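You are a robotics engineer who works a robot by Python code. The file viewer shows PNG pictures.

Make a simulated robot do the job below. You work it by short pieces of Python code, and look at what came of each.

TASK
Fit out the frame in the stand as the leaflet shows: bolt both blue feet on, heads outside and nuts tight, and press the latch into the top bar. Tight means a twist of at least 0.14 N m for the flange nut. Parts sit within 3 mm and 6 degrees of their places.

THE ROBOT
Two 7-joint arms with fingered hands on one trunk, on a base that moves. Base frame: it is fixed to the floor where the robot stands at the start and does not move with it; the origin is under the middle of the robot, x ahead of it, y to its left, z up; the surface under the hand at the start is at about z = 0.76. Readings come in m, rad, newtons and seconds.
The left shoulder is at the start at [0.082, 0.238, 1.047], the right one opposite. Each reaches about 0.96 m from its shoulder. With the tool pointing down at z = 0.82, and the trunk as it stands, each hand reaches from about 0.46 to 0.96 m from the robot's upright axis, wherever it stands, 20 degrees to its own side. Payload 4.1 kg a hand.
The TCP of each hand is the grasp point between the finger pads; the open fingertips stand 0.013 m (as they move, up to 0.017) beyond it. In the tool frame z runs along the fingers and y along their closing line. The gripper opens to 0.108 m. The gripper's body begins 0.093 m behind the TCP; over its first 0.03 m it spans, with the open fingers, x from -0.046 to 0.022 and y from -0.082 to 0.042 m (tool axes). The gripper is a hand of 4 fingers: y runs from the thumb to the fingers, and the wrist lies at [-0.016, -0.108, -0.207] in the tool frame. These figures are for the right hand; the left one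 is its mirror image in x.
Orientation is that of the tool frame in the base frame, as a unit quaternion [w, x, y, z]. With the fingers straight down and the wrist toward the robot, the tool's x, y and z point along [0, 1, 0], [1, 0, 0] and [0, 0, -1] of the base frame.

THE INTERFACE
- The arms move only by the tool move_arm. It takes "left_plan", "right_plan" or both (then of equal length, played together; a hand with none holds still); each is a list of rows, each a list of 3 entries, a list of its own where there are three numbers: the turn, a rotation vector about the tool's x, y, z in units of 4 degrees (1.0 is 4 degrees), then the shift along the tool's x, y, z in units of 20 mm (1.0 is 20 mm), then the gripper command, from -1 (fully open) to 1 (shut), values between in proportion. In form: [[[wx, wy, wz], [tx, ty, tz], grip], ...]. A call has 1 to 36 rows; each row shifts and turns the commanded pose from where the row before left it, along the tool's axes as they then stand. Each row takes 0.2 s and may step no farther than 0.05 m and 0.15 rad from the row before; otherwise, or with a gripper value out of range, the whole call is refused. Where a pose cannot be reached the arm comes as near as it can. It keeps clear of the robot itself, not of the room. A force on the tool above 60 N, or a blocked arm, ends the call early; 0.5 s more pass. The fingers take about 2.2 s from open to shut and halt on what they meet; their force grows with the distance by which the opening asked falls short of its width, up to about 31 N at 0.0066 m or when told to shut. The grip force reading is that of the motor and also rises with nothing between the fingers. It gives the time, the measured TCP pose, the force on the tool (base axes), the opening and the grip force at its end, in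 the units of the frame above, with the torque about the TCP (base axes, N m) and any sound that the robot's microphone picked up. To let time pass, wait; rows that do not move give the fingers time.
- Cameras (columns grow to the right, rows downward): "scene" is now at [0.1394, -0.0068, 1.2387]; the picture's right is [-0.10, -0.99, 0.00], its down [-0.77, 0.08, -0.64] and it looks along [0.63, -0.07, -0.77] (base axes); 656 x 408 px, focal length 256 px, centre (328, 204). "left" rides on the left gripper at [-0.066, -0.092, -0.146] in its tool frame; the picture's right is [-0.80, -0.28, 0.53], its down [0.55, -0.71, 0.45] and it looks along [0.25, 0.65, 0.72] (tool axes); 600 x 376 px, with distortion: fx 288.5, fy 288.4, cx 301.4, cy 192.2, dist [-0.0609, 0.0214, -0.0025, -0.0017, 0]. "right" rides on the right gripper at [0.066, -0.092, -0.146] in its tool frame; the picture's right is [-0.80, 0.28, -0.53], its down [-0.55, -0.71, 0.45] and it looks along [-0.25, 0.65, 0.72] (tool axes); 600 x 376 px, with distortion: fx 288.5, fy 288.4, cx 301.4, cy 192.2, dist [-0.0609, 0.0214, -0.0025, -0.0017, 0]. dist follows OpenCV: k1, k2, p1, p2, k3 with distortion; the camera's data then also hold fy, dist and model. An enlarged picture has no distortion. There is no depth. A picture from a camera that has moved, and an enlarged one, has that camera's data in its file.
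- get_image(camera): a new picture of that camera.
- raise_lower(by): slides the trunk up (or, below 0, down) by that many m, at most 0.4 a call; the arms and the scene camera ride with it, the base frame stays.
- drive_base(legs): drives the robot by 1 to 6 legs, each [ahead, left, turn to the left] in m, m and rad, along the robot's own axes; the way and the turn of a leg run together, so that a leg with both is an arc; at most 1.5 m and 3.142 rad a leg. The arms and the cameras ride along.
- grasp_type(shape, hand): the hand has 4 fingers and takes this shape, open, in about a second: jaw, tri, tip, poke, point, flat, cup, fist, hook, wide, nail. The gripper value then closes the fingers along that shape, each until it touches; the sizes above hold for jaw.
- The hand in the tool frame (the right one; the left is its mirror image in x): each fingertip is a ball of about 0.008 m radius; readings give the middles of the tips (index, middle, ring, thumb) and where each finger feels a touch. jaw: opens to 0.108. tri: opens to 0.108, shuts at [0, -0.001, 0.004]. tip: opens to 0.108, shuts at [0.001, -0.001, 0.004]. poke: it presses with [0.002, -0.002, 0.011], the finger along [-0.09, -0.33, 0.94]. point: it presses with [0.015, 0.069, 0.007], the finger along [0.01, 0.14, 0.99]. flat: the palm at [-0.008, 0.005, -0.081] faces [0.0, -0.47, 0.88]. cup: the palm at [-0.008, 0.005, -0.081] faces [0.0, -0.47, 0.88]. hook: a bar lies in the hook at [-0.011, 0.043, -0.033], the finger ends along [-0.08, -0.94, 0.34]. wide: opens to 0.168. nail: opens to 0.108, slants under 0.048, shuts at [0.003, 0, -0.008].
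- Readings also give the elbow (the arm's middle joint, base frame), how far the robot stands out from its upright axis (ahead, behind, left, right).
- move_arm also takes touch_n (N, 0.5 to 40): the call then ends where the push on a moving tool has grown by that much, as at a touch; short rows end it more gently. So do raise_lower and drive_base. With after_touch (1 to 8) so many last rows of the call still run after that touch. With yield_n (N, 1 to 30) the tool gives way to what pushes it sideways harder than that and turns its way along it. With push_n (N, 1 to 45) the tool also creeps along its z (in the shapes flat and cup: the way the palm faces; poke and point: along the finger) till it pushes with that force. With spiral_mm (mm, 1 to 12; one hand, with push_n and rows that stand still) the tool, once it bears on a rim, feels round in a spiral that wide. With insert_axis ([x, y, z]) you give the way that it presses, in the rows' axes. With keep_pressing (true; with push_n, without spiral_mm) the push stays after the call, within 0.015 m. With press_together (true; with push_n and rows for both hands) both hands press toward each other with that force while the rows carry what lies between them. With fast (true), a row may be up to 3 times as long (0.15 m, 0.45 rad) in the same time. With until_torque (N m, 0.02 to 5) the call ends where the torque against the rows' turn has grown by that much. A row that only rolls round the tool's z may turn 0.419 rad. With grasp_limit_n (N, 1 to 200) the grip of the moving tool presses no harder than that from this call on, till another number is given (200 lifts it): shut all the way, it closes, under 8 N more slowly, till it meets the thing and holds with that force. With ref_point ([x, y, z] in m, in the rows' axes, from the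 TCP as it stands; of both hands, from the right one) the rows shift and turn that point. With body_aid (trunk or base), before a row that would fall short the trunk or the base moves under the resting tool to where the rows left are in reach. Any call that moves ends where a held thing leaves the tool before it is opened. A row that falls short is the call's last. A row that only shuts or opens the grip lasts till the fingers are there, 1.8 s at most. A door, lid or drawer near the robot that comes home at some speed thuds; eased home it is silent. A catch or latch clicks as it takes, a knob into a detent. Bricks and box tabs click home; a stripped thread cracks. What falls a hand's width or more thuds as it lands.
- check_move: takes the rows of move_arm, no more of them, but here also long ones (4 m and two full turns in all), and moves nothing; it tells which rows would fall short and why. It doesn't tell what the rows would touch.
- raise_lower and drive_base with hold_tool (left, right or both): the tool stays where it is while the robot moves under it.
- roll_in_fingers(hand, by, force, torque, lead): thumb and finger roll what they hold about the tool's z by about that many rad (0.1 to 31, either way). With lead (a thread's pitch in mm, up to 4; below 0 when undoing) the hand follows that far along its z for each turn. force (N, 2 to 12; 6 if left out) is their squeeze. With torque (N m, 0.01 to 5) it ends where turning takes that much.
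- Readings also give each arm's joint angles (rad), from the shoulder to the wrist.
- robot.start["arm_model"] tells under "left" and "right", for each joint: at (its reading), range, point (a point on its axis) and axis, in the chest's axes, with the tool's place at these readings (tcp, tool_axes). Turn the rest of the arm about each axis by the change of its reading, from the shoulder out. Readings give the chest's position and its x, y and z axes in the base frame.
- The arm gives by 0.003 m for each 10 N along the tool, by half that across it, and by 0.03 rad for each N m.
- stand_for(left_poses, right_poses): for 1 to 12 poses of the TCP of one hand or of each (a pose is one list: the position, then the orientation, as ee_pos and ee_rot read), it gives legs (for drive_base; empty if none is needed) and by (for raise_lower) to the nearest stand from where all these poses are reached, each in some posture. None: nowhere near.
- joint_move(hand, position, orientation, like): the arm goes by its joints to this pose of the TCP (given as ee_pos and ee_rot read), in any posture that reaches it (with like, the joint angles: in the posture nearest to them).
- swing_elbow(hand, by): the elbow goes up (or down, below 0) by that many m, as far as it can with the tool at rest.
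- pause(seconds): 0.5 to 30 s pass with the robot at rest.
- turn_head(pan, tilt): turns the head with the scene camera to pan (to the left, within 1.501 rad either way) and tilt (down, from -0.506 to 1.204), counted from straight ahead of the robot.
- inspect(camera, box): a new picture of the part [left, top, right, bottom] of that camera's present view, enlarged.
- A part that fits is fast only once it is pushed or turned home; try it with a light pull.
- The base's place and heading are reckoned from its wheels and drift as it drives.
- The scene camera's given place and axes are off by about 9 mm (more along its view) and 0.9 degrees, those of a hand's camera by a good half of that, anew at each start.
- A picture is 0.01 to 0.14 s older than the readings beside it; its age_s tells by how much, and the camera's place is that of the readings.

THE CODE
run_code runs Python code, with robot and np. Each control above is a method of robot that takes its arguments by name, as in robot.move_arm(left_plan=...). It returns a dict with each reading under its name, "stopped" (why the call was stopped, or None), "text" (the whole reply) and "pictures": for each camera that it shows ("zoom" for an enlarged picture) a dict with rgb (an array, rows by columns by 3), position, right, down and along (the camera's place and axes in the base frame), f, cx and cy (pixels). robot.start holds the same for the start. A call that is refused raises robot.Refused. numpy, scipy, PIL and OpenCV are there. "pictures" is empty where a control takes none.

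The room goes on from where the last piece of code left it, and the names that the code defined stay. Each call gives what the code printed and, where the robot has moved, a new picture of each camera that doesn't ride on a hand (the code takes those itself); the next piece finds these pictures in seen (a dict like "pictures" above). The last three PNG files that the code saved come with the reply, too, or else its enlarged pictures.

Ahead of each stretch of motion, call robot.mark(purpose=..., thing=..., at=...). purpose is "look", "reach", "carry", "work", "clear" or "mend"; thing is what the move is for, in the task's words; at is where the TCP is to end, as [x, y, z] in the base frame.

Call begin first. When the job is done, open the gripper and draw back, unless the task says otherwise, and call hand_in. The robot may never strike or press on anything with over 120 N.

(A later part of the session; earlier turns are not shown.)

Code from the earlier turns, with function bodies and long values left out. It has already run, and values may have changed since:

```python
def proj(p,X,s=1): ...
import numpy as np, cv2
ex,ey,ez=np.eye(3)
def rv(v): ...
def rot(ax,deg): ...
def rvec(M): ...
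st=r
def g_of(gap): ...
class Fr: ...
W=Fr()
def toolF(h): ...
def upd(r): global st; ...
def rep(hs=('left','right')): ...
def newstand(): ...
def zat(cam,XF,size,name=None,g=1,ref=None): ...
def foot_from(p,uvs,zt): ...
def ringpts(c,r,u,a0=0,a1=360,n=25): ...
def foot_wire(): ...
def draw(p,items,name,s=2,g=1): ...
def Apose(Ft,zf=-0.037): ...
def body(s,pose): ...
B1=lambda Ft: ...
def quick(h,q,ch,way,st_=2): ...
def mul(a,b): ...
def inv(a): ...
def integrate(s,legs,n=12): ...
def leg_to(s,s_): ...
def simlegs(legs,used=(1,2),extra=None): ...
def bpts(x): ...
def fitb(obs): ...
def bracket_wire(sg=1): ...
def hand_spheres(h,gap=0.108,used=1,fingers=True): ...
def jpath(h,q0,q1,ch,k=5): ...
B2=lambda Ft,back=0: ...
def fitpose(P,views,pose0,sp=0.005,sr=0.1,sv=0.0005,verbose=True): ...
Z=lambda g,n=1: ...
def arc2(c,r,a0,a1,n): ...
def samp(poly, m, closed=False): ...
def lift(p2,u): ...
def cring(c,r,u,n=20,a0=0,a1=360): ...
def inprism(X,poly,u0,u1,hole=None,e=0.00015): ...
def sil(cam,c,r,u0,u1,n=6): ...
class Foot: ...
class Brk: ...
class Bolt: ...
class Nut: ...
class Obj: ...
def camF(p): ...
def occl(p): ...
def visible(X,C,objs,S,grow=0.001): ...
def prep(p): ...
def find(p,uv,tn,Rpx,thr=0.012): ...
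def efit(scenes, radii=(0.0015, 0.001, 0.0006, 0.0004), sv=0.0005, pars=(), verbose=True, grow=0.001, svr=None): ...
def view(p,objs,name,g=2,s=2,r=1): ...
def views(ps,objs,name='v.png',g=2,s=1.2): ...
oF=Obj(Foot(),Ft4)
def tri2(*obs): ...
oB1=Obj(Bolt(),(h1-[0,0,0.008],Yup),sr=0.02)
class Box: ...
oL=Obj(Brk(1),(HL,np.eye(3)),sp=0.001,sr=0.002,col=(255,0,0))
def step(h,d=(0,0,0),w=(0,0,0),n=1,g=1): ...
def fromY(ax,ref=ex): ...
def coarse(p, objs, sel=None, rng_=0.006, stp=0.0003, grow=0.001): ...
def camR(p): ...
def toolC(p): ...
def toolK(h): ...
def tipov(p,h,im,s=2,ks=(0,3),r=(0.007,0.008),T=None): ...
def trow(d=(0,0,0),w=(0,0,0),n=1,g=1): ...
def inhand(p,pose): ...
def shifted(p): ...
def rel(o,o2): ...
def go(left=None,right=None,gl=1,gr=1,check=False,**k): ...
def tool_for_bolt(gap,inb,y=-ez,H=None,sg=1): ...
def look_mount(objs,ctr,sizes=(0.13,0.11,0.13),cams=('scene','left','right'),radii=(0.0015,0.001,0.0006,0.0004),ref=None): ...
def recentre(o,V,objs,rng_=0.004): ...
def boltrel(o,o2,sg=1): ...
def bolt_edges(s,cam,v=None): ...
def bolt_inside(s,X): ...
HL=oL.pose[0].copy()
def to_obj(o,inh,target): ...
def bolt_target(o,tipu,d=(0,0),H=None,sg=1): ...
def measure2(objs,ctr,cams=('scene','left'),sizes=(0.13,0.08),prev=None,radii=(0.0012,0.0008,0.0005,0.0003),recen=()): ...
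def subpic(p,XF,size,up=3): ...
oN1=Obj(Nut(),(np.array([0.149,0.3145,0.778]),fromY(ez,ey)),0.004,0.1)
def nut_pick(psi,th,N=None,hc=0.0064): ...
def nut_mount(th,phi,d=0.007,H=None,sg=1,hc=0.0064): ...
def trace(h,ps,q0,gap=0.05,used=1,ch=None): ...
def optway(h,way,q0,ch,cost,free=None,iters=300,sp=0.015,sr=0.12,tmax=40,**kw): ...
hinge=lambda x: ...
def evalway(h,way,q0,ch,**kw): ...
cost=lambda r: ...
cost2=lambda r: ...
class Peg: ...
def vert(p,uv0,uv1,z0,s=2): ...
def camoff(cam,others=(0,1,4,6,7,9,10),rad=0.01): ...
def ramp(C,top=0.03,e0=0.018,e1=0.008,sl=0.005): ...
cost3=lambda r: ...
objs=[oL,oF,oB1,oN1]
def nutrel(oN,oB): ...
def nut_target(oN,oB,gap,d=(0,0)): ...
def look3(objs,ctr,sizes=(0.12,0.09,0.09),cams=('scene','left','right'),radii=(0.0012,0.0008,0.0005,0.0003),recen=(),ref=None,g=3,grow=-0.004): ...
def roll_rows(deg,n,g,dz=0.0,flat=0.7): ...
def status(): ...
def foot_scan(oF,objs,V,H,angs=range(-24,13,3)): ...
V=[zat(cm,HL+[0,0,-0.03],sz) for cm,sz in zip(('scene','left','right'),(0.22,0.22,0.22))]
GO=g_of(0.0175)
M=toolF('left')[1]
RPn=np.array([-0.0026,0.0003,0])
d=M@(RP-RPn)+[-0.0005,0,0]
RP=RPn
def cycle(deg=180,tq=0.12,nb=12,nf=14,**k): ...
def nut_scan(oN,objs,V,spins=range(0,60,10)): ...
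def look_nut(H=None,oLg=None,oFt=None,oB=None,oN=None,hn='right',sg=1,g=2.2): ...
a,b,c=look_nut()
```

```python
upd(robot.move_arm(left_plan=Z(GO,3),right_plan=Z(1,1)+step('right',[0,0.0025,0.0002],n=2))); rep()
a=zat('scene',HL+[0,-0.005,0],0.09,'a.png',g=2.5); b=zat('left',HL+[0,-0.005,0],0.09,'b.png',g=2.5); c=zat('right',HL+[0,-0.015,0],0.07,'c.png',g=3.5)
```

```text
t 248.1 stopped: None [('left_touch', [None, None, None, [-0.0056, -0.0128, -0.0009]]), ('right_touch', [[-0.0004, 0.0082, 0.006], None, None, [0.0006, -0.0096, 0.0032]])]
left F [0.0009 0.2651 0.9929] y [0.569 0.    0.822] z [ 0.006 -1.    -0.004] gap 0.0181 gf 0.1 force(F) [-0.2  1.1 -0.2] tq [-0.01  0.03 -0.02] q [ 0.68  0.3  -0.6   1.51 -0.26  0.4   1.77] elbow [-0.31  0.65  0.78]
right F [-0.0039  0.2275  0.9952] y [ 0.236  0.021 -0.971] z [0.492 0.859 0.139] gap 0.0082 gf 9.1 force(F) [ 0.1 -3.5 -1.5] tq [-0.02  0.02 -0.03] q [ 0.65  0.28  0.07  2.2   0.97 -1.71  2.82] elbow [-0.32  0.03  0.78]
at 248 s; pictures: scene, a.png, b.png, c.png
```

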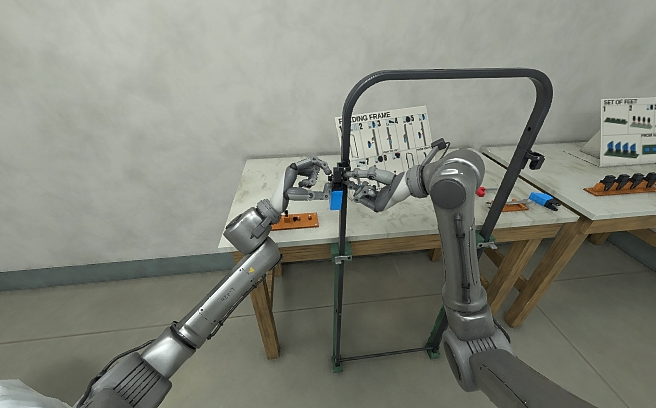

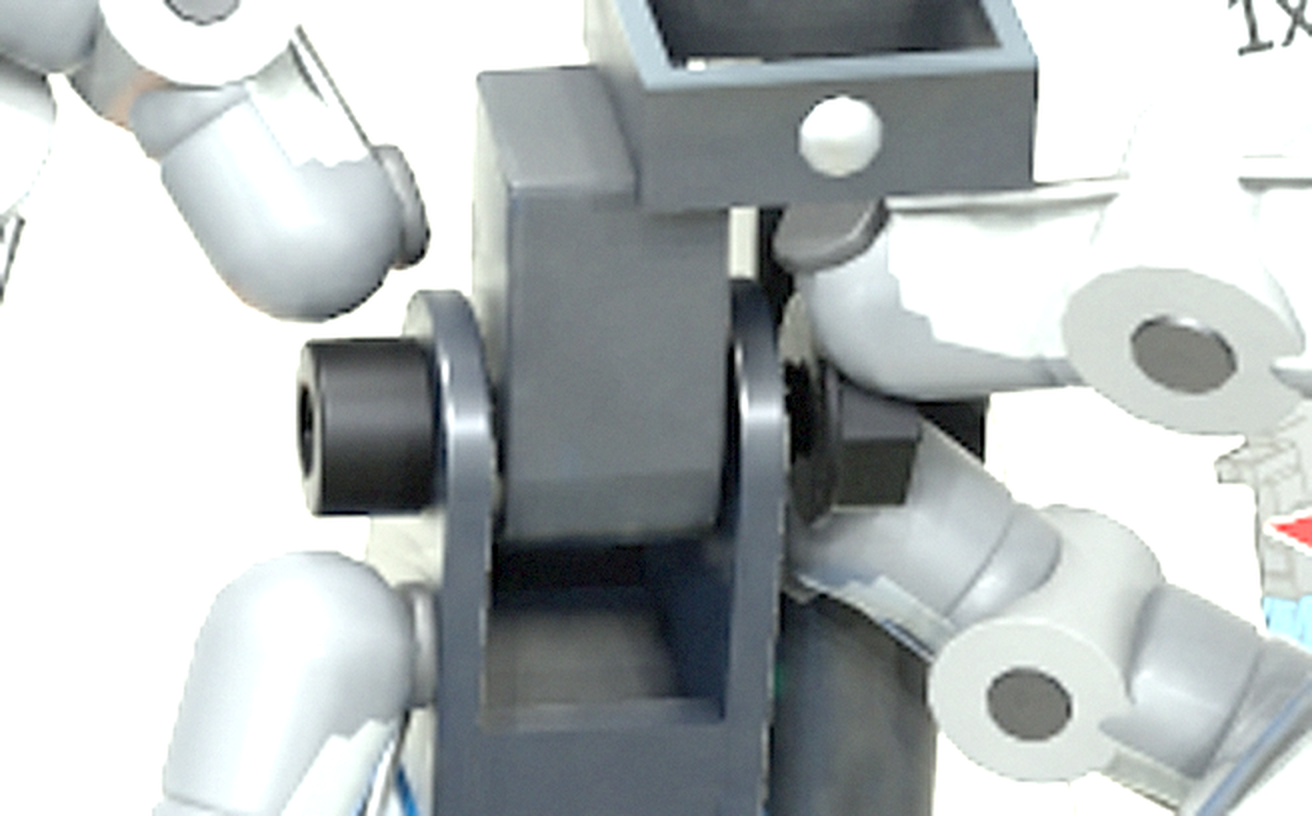

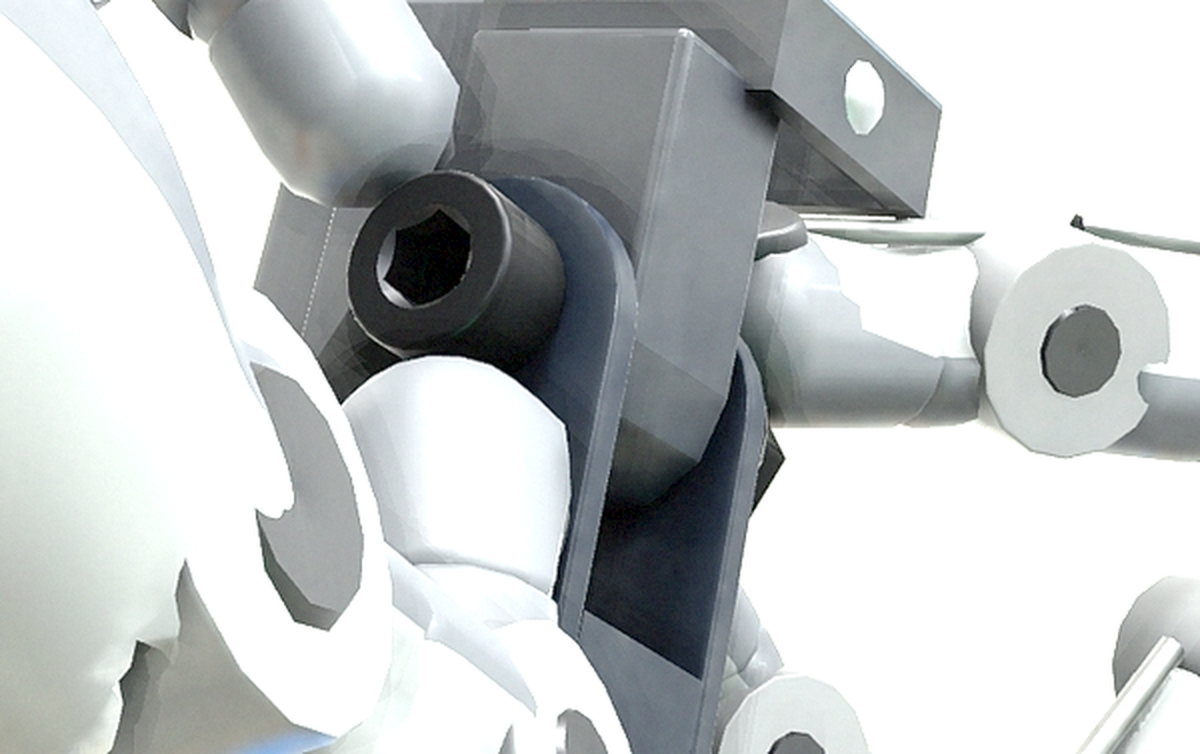

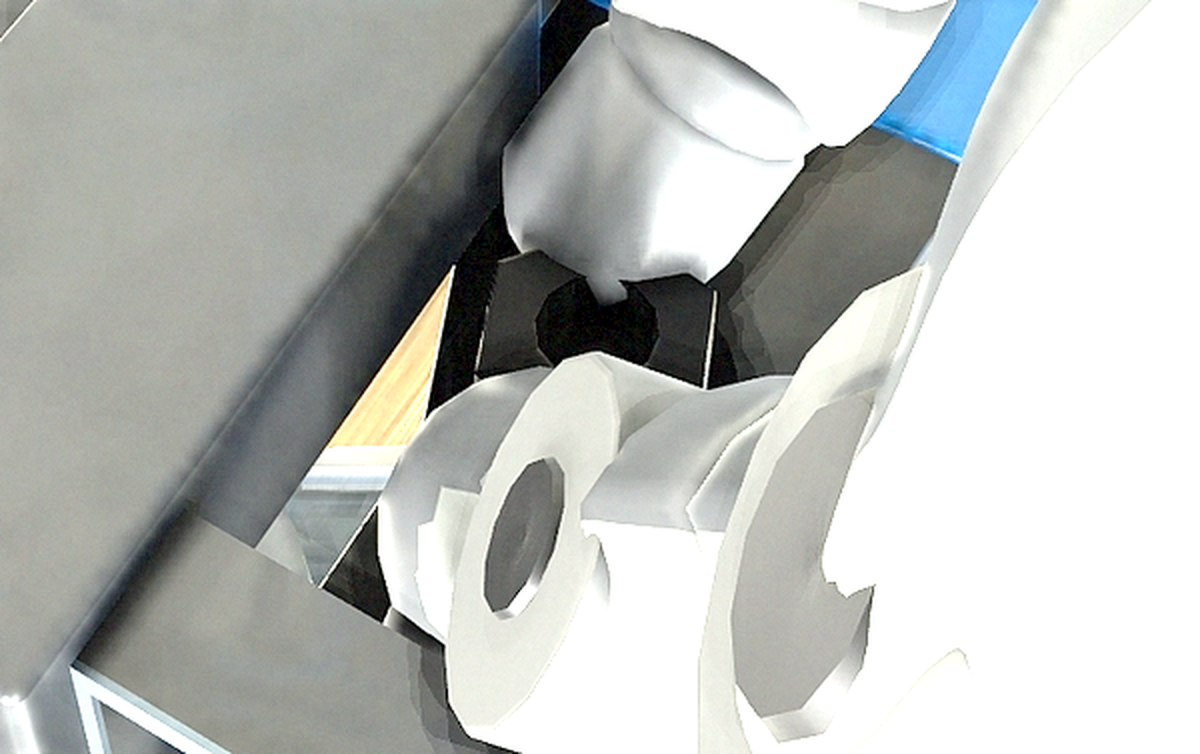

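```python
g=g_of(0.0145)
upd(robot.move_arm(left_plan=step('left',[0,0.0024,0],n=2,g=GO)+Z(GO,2),right_plan=step('right',[0,-0.0015,-0.0008],g=g)+Z(g,1)+step('right',[0,-0.0045,0],n=2,g=g))); rep()
a=zat('scene',HL+[0,-0.005,0],0.09,'a.png',g=2.5); b=zat('left',HL+[0,-0.005,0],0.09,'b.png',g=2.5); c=zat('right',HL+[0,-0.015,0],0.07,'c.png',g=3.5)
```

```text
t 249.3 stopped: None [('right_touch', [None, None, None, [0.0033, -0.0234, 0.0036]])]
left F [0.001  0.2685 0.9929] y [0.569 0.    0.822] z [ 0.006 -1.    -0.004] gap 0.0175 gf 0.1 force(F) [ 0.3  0.6 -0.6] tq [0.03 0.01 0.  ] q [ 0.68  0.3  -0.6   1.52 -0.26  0.4   1.77] elbow [-0.31  0.66  0.78]
right F [-0.0034  0.2243  0.9956] y [ 0.236  0.021 -0.971] z [0.492 0.859 0.139] gap 0.0153 gf 0.0 force(F) [-0.7 -0.8 -2.6] tq [-0.01 -0.   -0.01] q [ 0.65  0.28  0.08  2.2   0.98 -1.71  2.81] elbow [-0.33  0.03  0.78]
at 254 s; pictures: scene, a.png, b.png, c.png
```

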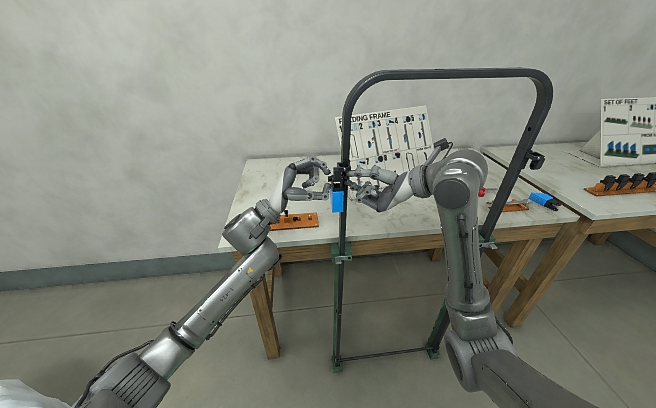

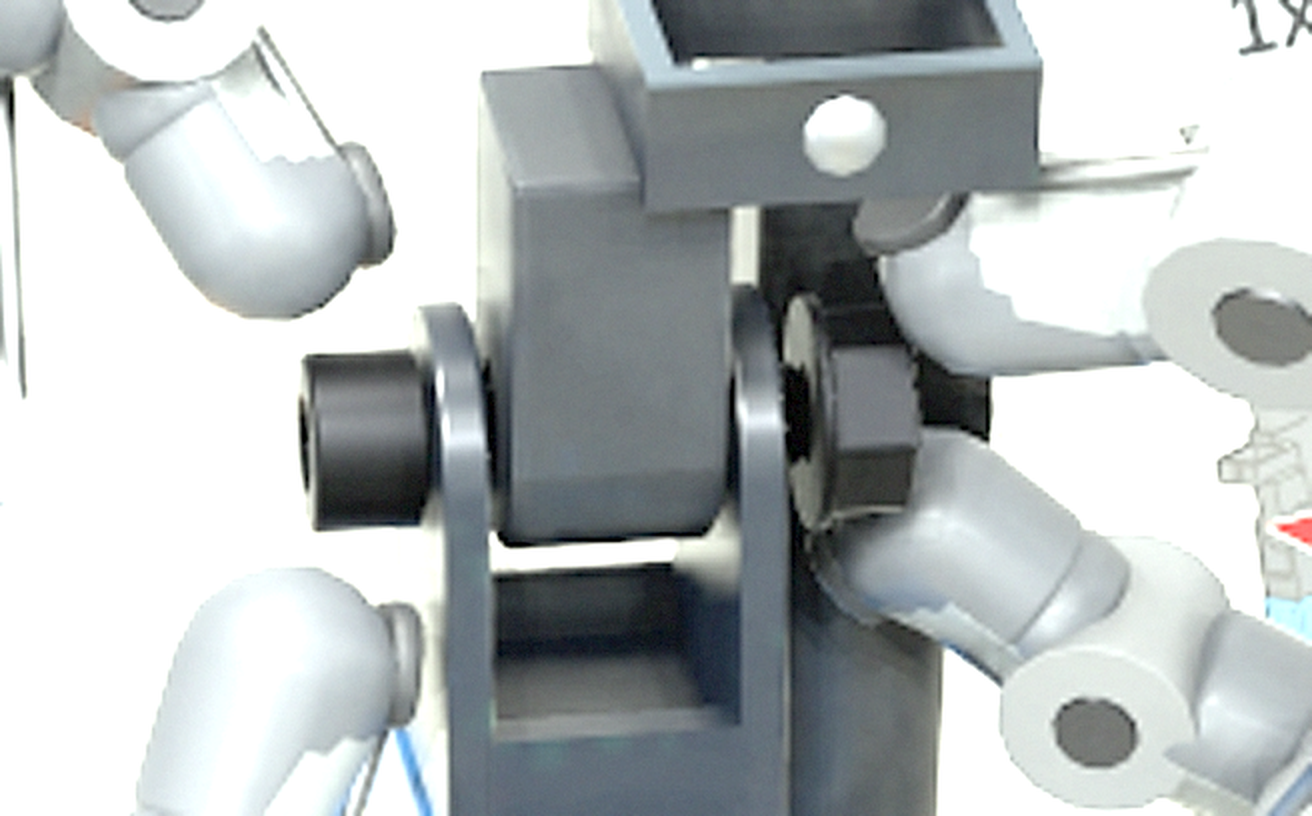

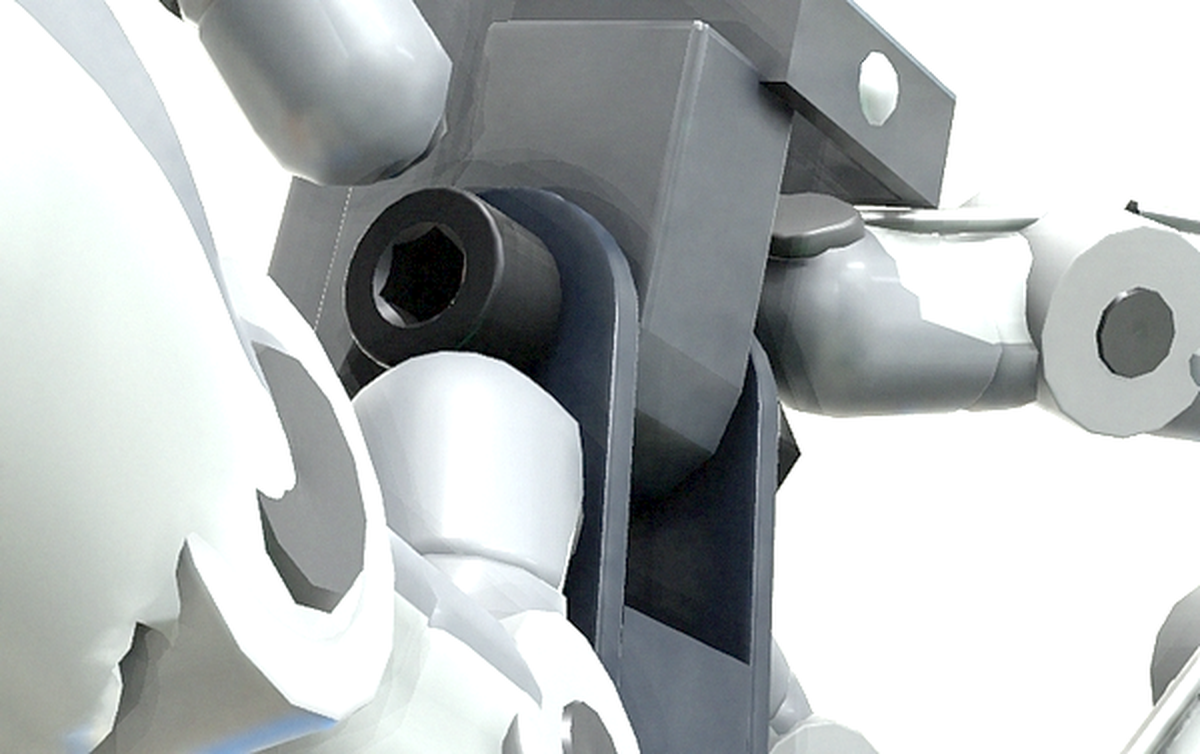

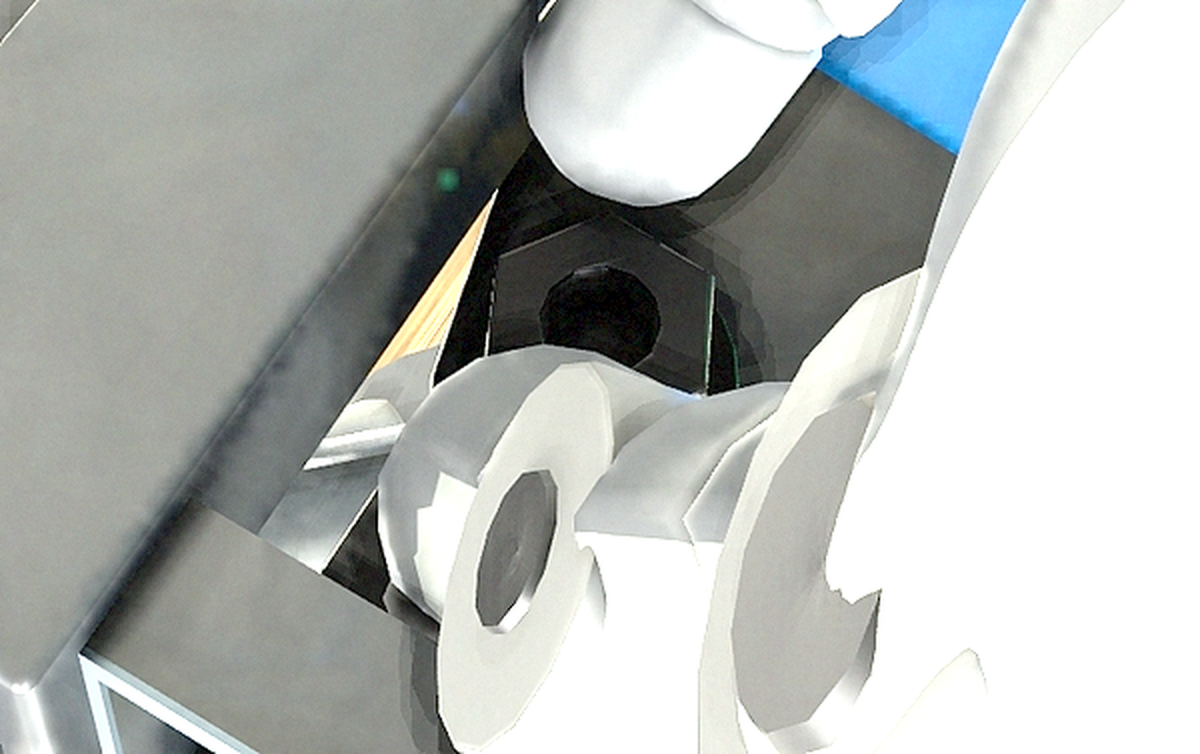

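```python
upd(robot.move_arm(right_plan=step('right',[0,0.0012,-0.0005],g=g)+Z(1,1)+step('right',[0,0.004,0],n=3),grasp_limit_n=8)); rep()
a=zat('scene',HL+[0,-0.005,0],0.09,'a.png',g=2.5); b=zat('left',HL+[0,-0.005,0],0.09,'b.png',g=2.5); c=zat('right',HL+[0,-0.015,0],0.07,'c.png',g=3.5)
```

```text
t 258.1 stopped: None []
left F [0.0011 0.2669 0.9933] y [0.57  0.    0.822] z [ 0.005 -1.    -0.003] gap 0.0178 gf 0.2 force(F) [-0.8 -0.6  0.1] tq [0.03 0.01 0.  ] q [ 0.68  0.3  -0.6   1.52 -0.26  0.4   1.77] elbow [-0.31  0.66  0.78]
right F [-0.0037  0.2254  0.9924] y [ 0.238  0.021 -0.971] z [0.497 0.857 0.14 ] gap 0.0038 gf 8.0 force(F) [ 0.9 -5.9  0.4] tq [-0.02  0.03 -0.01] q [ 0.65  0.28  0.07  2.2   0.97 -1.71  2.82] elbow [-0.33  0.03  0.78]
at 258 s; pictures: scene, a.png, b.png, c.png
```

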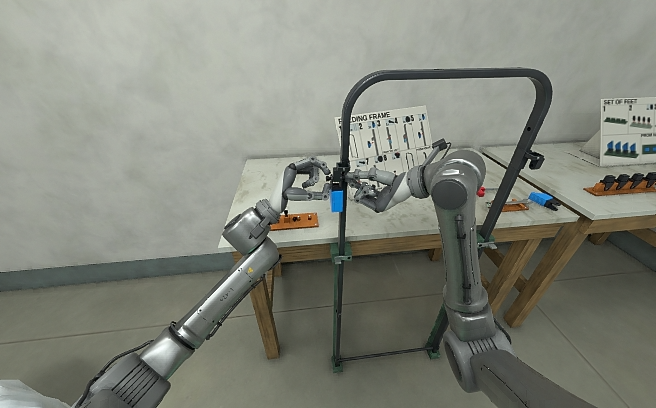

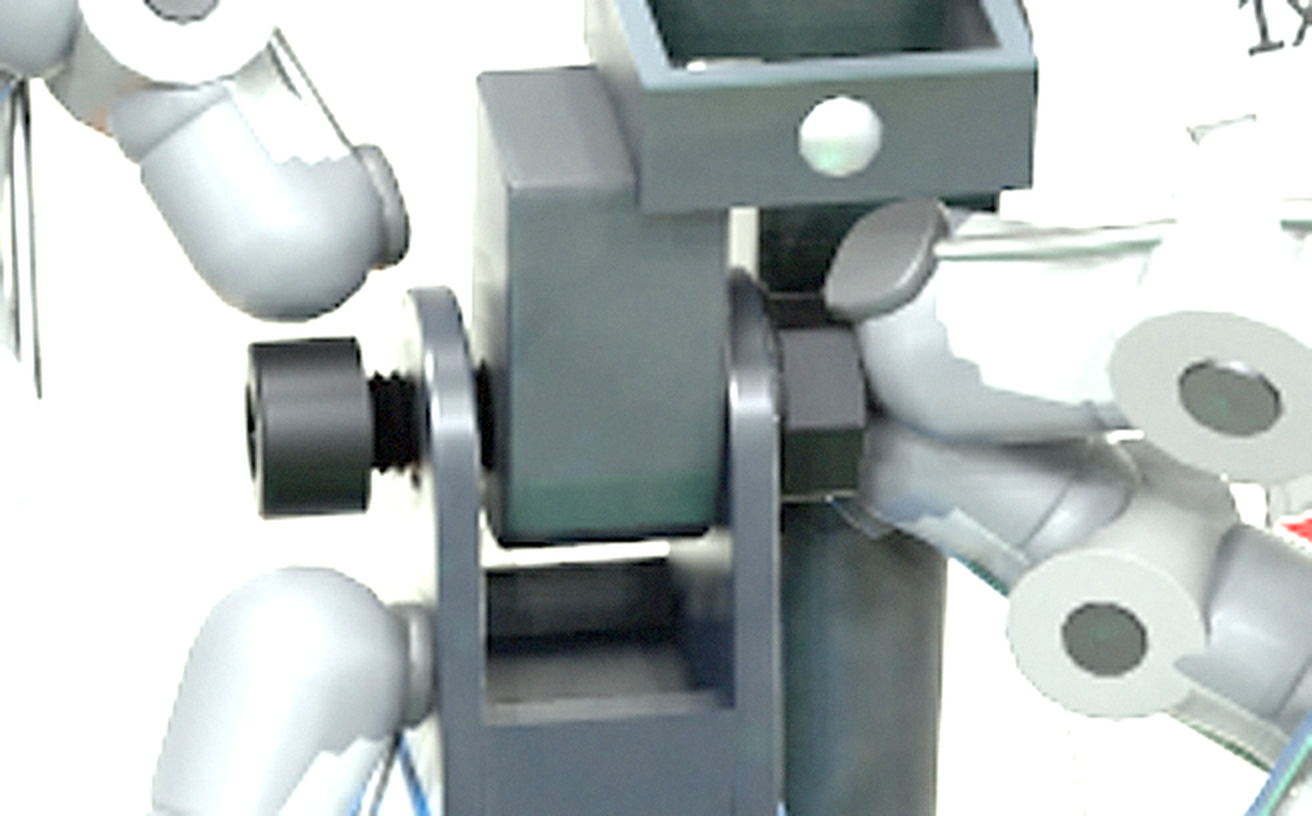

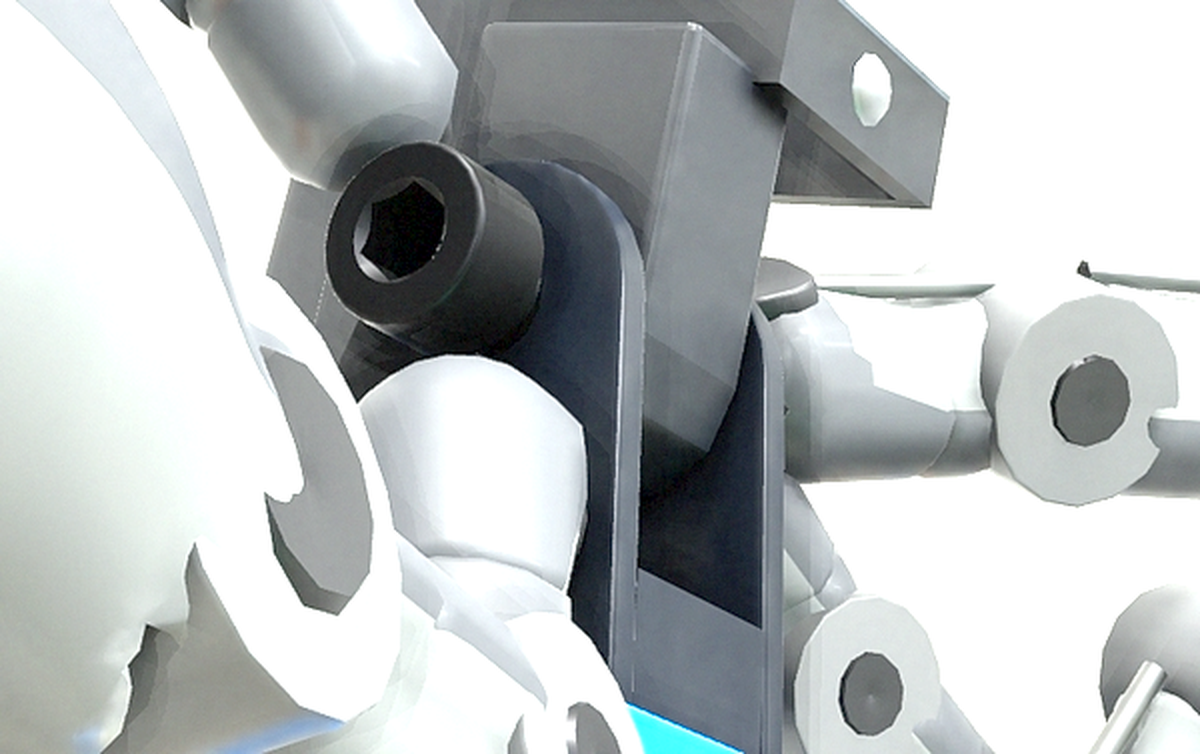

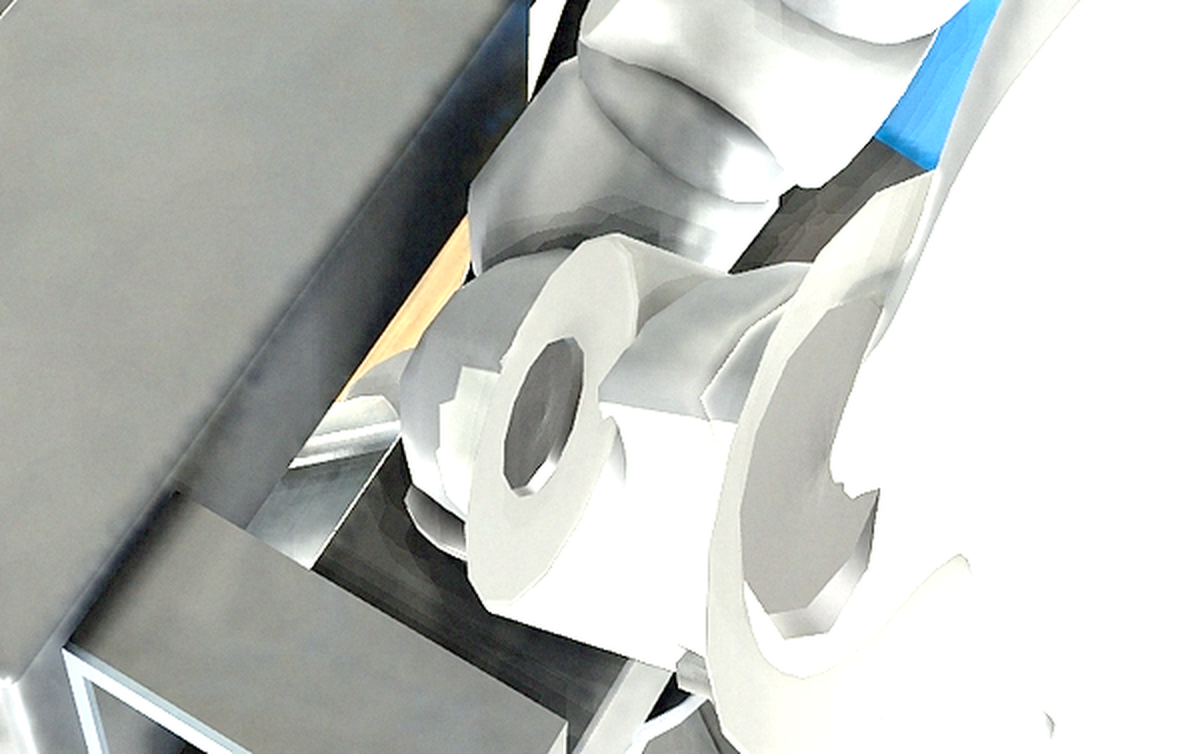

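```python
oB1.pose=(oL.pose[0]+[-0.001,0.0172,0],np.eye(3)); oN1.pose=(oL.pose[0]+[0,-0.0112,0],oN1.pose[1]); oF.pose=(oL.pose[0]+[0,0.001,-0.001],rot(ey,2))
oN1.fit=False; V=[zat('scene',HL+[0,0.005,0],0.09),zat('left',HL+[0,0.012,0],0.1),zat('scene',HL+[0,0,-0.03],0.22),zat('left',HL+[0,0,-0.03],0.22)]
for p in V[:2]: p['sv']=0.001 if p['cam']=='scene' else 0.002; p['dv0'],sc=coarse(p,objs,[oL],rng_=0.005)
for p,q in zip(V[2:],V): p['dv0']=q['dv0']; p['sv']=q['sv']
recentre(oB1,V[:2],objs,0.003); efit([(V,objs)],grow=-0.004); oN1.fit=True; views(V,objs,'a.png',g=2.5,s=1.1)
print(rel(oF,oL),boltrel(oB1,oL)); print('head in left',(inhand(V[1],oB1.pose)[0]*1000).round(1),st['left_fingertips'])
```

```text
Brk pos [-0.0023  0.2533  0.9969] d [-0.43  0.28  0.02] rot [ 0.05 -0.01 -0.  ] +- [0.08 0.1  0.09] n [79, 69, 103, 67]
Foot pos [-0.0015  0.254   0.9968] d [ 0.31 -0.02  0.91] rot [-0.85  0.33  0.31] +- [0.13 0.23 0.16] n [82, 69, 105, 93]
Bolt pos [-0.0034  0.2703  0.9976] d [-0.94  0.47  0.31] rot [-1.31 -0.01 -1.07] +- [0.42 1.72 0.49] n [45, 52, 46, 52]
views [[-0.05, -0.08, 0.16], [-0.21, 1.15, -0.9], [-0.56, 0.02, 0.44], [0.13, 0.68, -0.72]] {}
(array([ 0.74,  0.7 , -0.12]), array([-1.24,  2.73,  0.44])) ('tip', array([ -1.69, -14.6 ,   1.55]), 'head', array([-1.19, 17.03,  0.62]), 'tilt n,z deg', array([ 0.91, -1.69]))
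head in left [-4.8  0.8 -5. ] [[-0.0021, 0.017, -0.0072], [0.0102, -0.0039, -0.0504], [0.0272, -0.008, -0.0595], [-0.0009, -0.0172, -0.009]]
at 258 s; pictures: a.png
```

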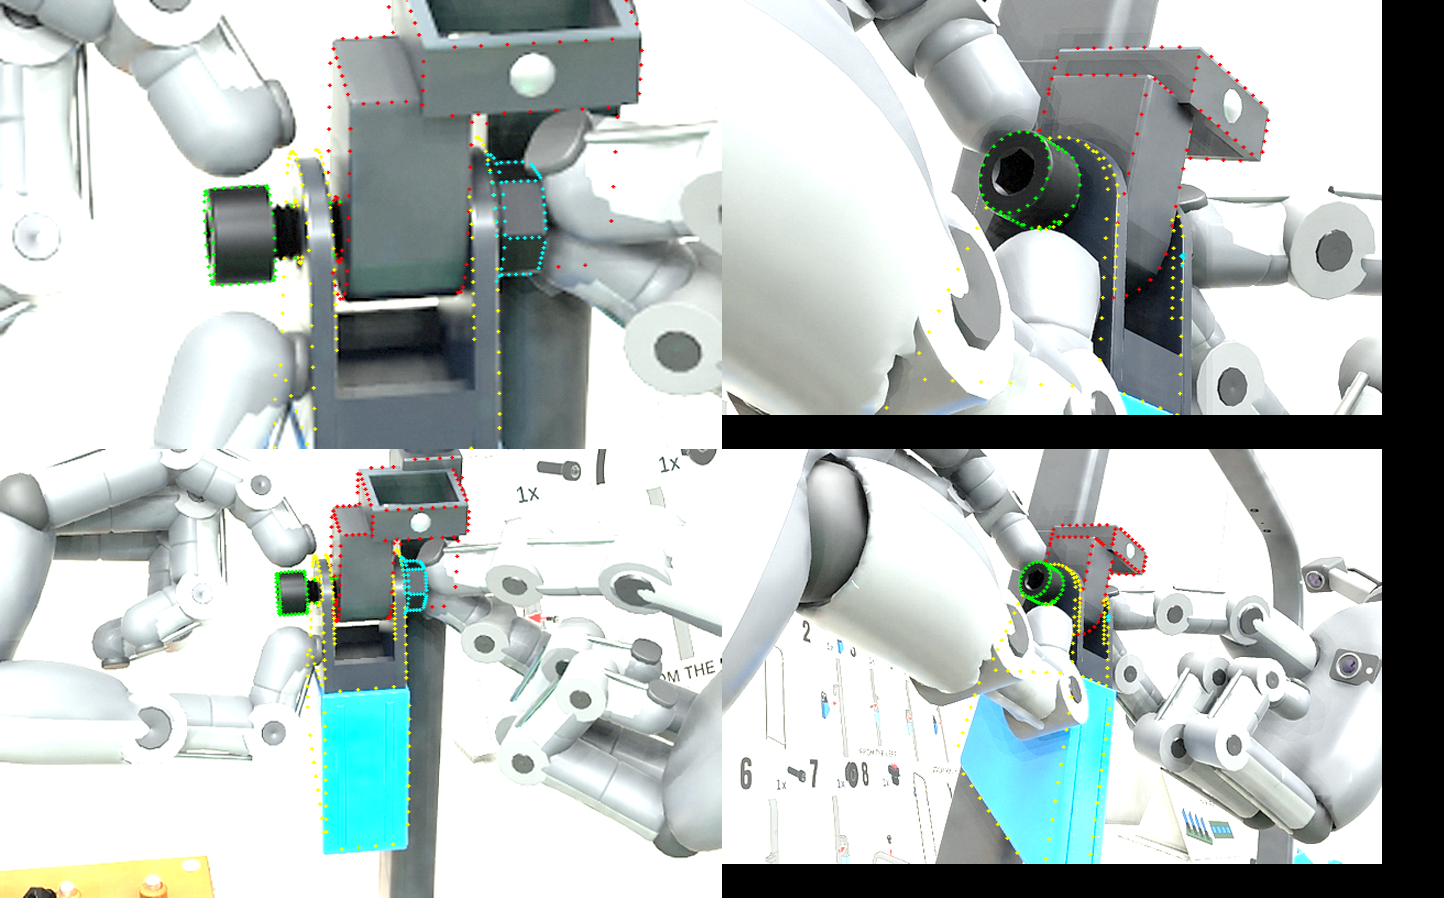

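```python
oL.pose=(HL+[0,0.0002,0.0003],oL.pose[1])
def cycle(deg=180,tq=0.12,nb=12,nf=14,lead=0.0005,pre=None,h='left',**k):
    P={h+'_plan':(pre or Z(GO,1)[:cycle.open])+roll_rows(-cycle.last,nb,GO,-lead*cycle.open)+Z(1,1)}; o='right' if h=='left' else 'left'
    upd(robot.move_arm(**P,ref_point=RP.tolist(),**k)); s1=st
    if st['stopped']: print('back stop',st['stopped']); return False
    M0=toolF(h)[1]; upd(robot.move_arm(**{h+'_plan':roll_rows(deg,nf,1,lead)},ref_point=RP.tolist(),until_torque=tq))
    ang=(np.degrees(rvec(M0.T@toolF(h)[1])[2])+20)%360-20; cycle.last=deg if not st['stopped'] else ang; cycle.open=1
    f=lambda s,h:(np.array(s[h+'_force'])@W.R).round(1)
    print('t',st['t'],'turned %.0f'%ang,st['stopped'],'turner',s1[h+'_finger_gap'],st[h+'_finger_gap'],st[h+'_grip_force'],f(s1,h),f(st,h),'holder',st[o+'_finger_gap'],st[o+'_grip_force'],f(st,o),'tq',(np.array(st[h+'_torque'])@W.R)[1].round(2),(np.array(st[o+'_torque'])@W.R)[1].round(2),st[h+'_touch'] if h+'_touch' in st else None)
    return not st['stopped']
cycle.last=180; cycle.open=0
if cycle(pre=step('left',[-0.0006,0.0012,0.001],g=GO),grasp_limit_n=8):
    a=zat('scene',HL+[0,-0.005,0],0.09,'a.png',g=2.5)
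    cycle()
a=zat('scene',HL+[0,-0.005,0],0.09,'b.png',g=2.5); b=zat('left',HL+[0,-0.005,0],0.09,'c.png',g=2.5)
```

```text
t 266.6 turned 180 None turner 0.008 0.0062 3.3 [-0.3 -0.4 -0.3] [-2.1  1.8 -0.5] holder 0.0 7.9 [ 1.6 -6.9  0.3] tq -0.03 -0.03 [[0.0006, 0.0068, -0.0035], None, None, [0.0, -0.0052, -0.0054]]
t 275.1 turned 180 None turner 0.0087 0.0077 8.5 [-1.   0.6  1.1] [0.4 4.  0.2] holder 0.0 7.8 [-0.3 -7.8  0.2] tq 0.02 0.02 [[-0.0028, 0.0071, -0.0055], None, None, [-0.0007, -0.004, -0.0058]]
at 275 s; pictures: scene, a.png, b.png, c.png
```

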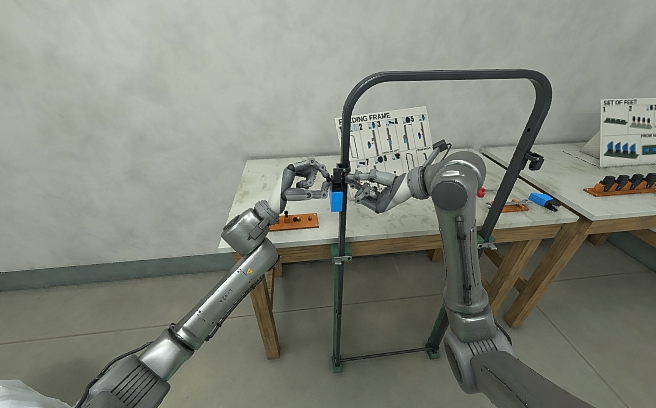

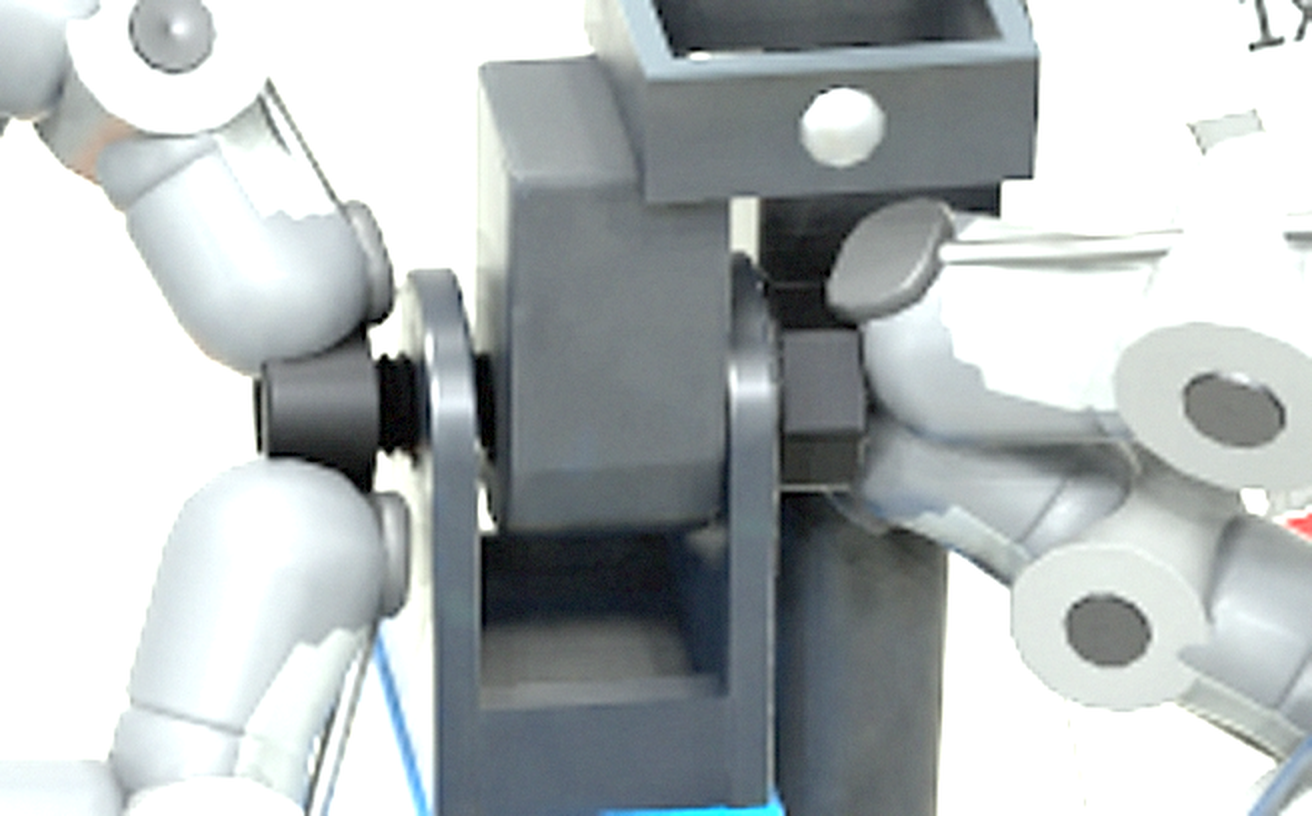

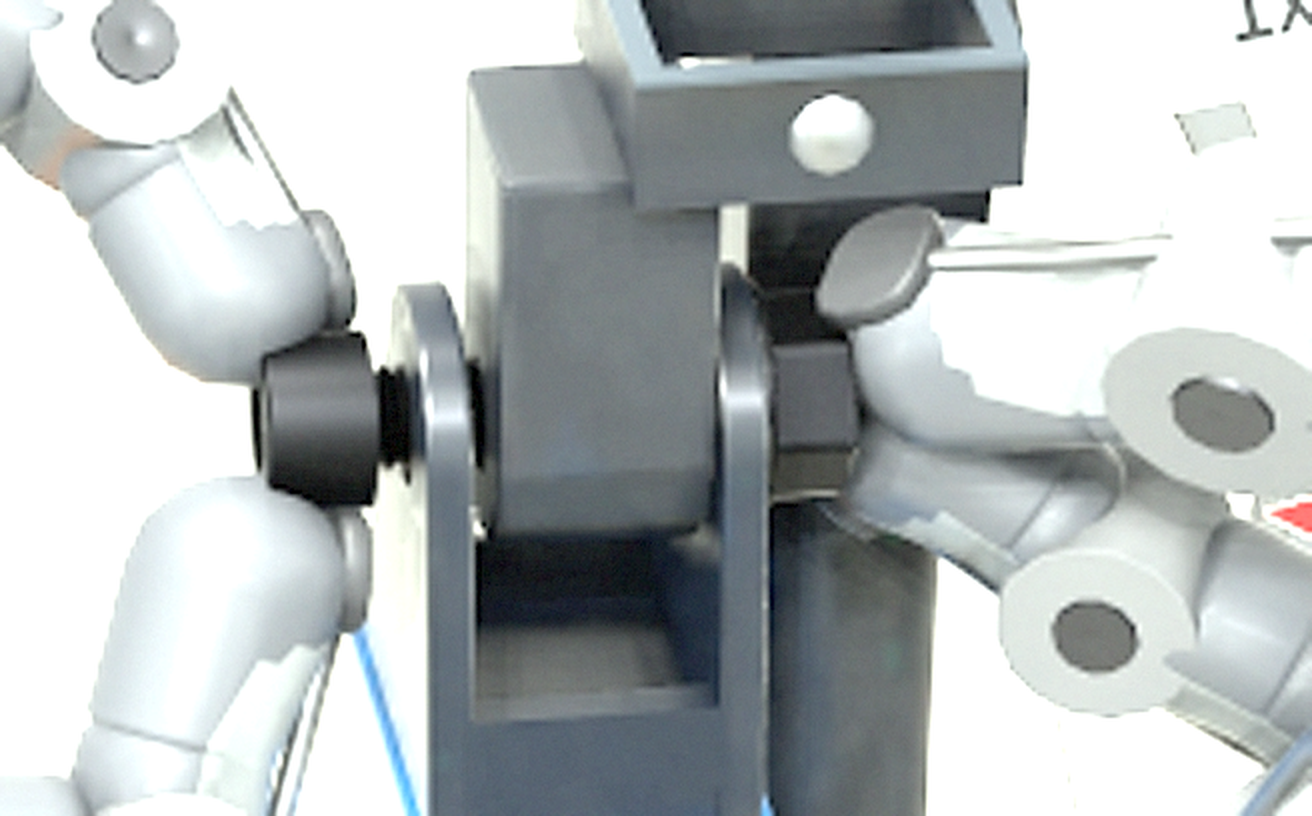

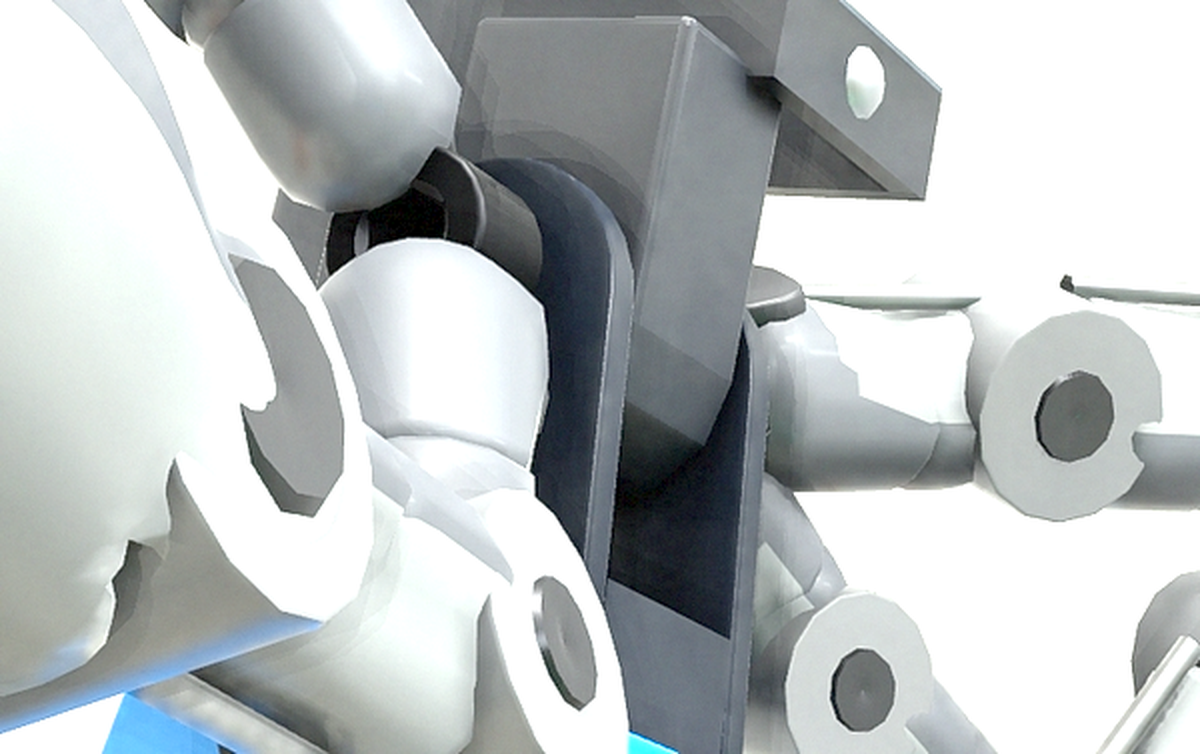

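```python
ok=cycle(lead=0.0015,pre=Z(GO,1)+step('left',[0,-0.0012,0],g=GO),grasp_limit_n=6)
ok=ok and cycle(lead=0.0015)
a=zat('scene',HL+[0,-0.005,0],0.09,'a.png',g=2.5)
ok=ok and cycle(lead=0.0015)
a=zat('scene',HL+[0,-0.005,0],0.09,'b.png',g=2.5); b=zat('left',HL+[0,-0.005,0],0.09,'c.png',g=2.5)
```

```text
t 283.7 turned 180 None turner 0.0083 0.0083 6.2 [-1.9  1.1  0.6] [ 0.3  3.9 -0.1] holder 0.0 8.5 [ 0.3 -8.   0.9] tq -0.01 -0.05 [[-0.0032, 0.006, -0.007], None, None, [-0.001, -0.0055, -0.007]]
t 292.1 turned 181 None turner 0.0076 0.0084 5.8 [-0.4  1.5  0.9] [2.4 3.9 1.7] holder 0.0 8.5 [-0.5 -7.6  0.3] tq 0.0 -0.02 [[-0.0031, 0.0071, -0.0056], None, None, [-0.001, -0.0048, -0.0069]]
t 300.3 turned 180 None turner 0.0078 0.0077 6.0 [-0.7  1.7  0.1] [1.3 2.5 1.2] holder 0.0 7.9 [-0.7 -8.2  0. ] tq 0.03 0.01 [[-0.0029, 0.0067, -0.0074], None, None, [-0.0009, -0.0048, -0.0059]]
at 300 s; pictures: scene, a.png, b.png, c.png
```

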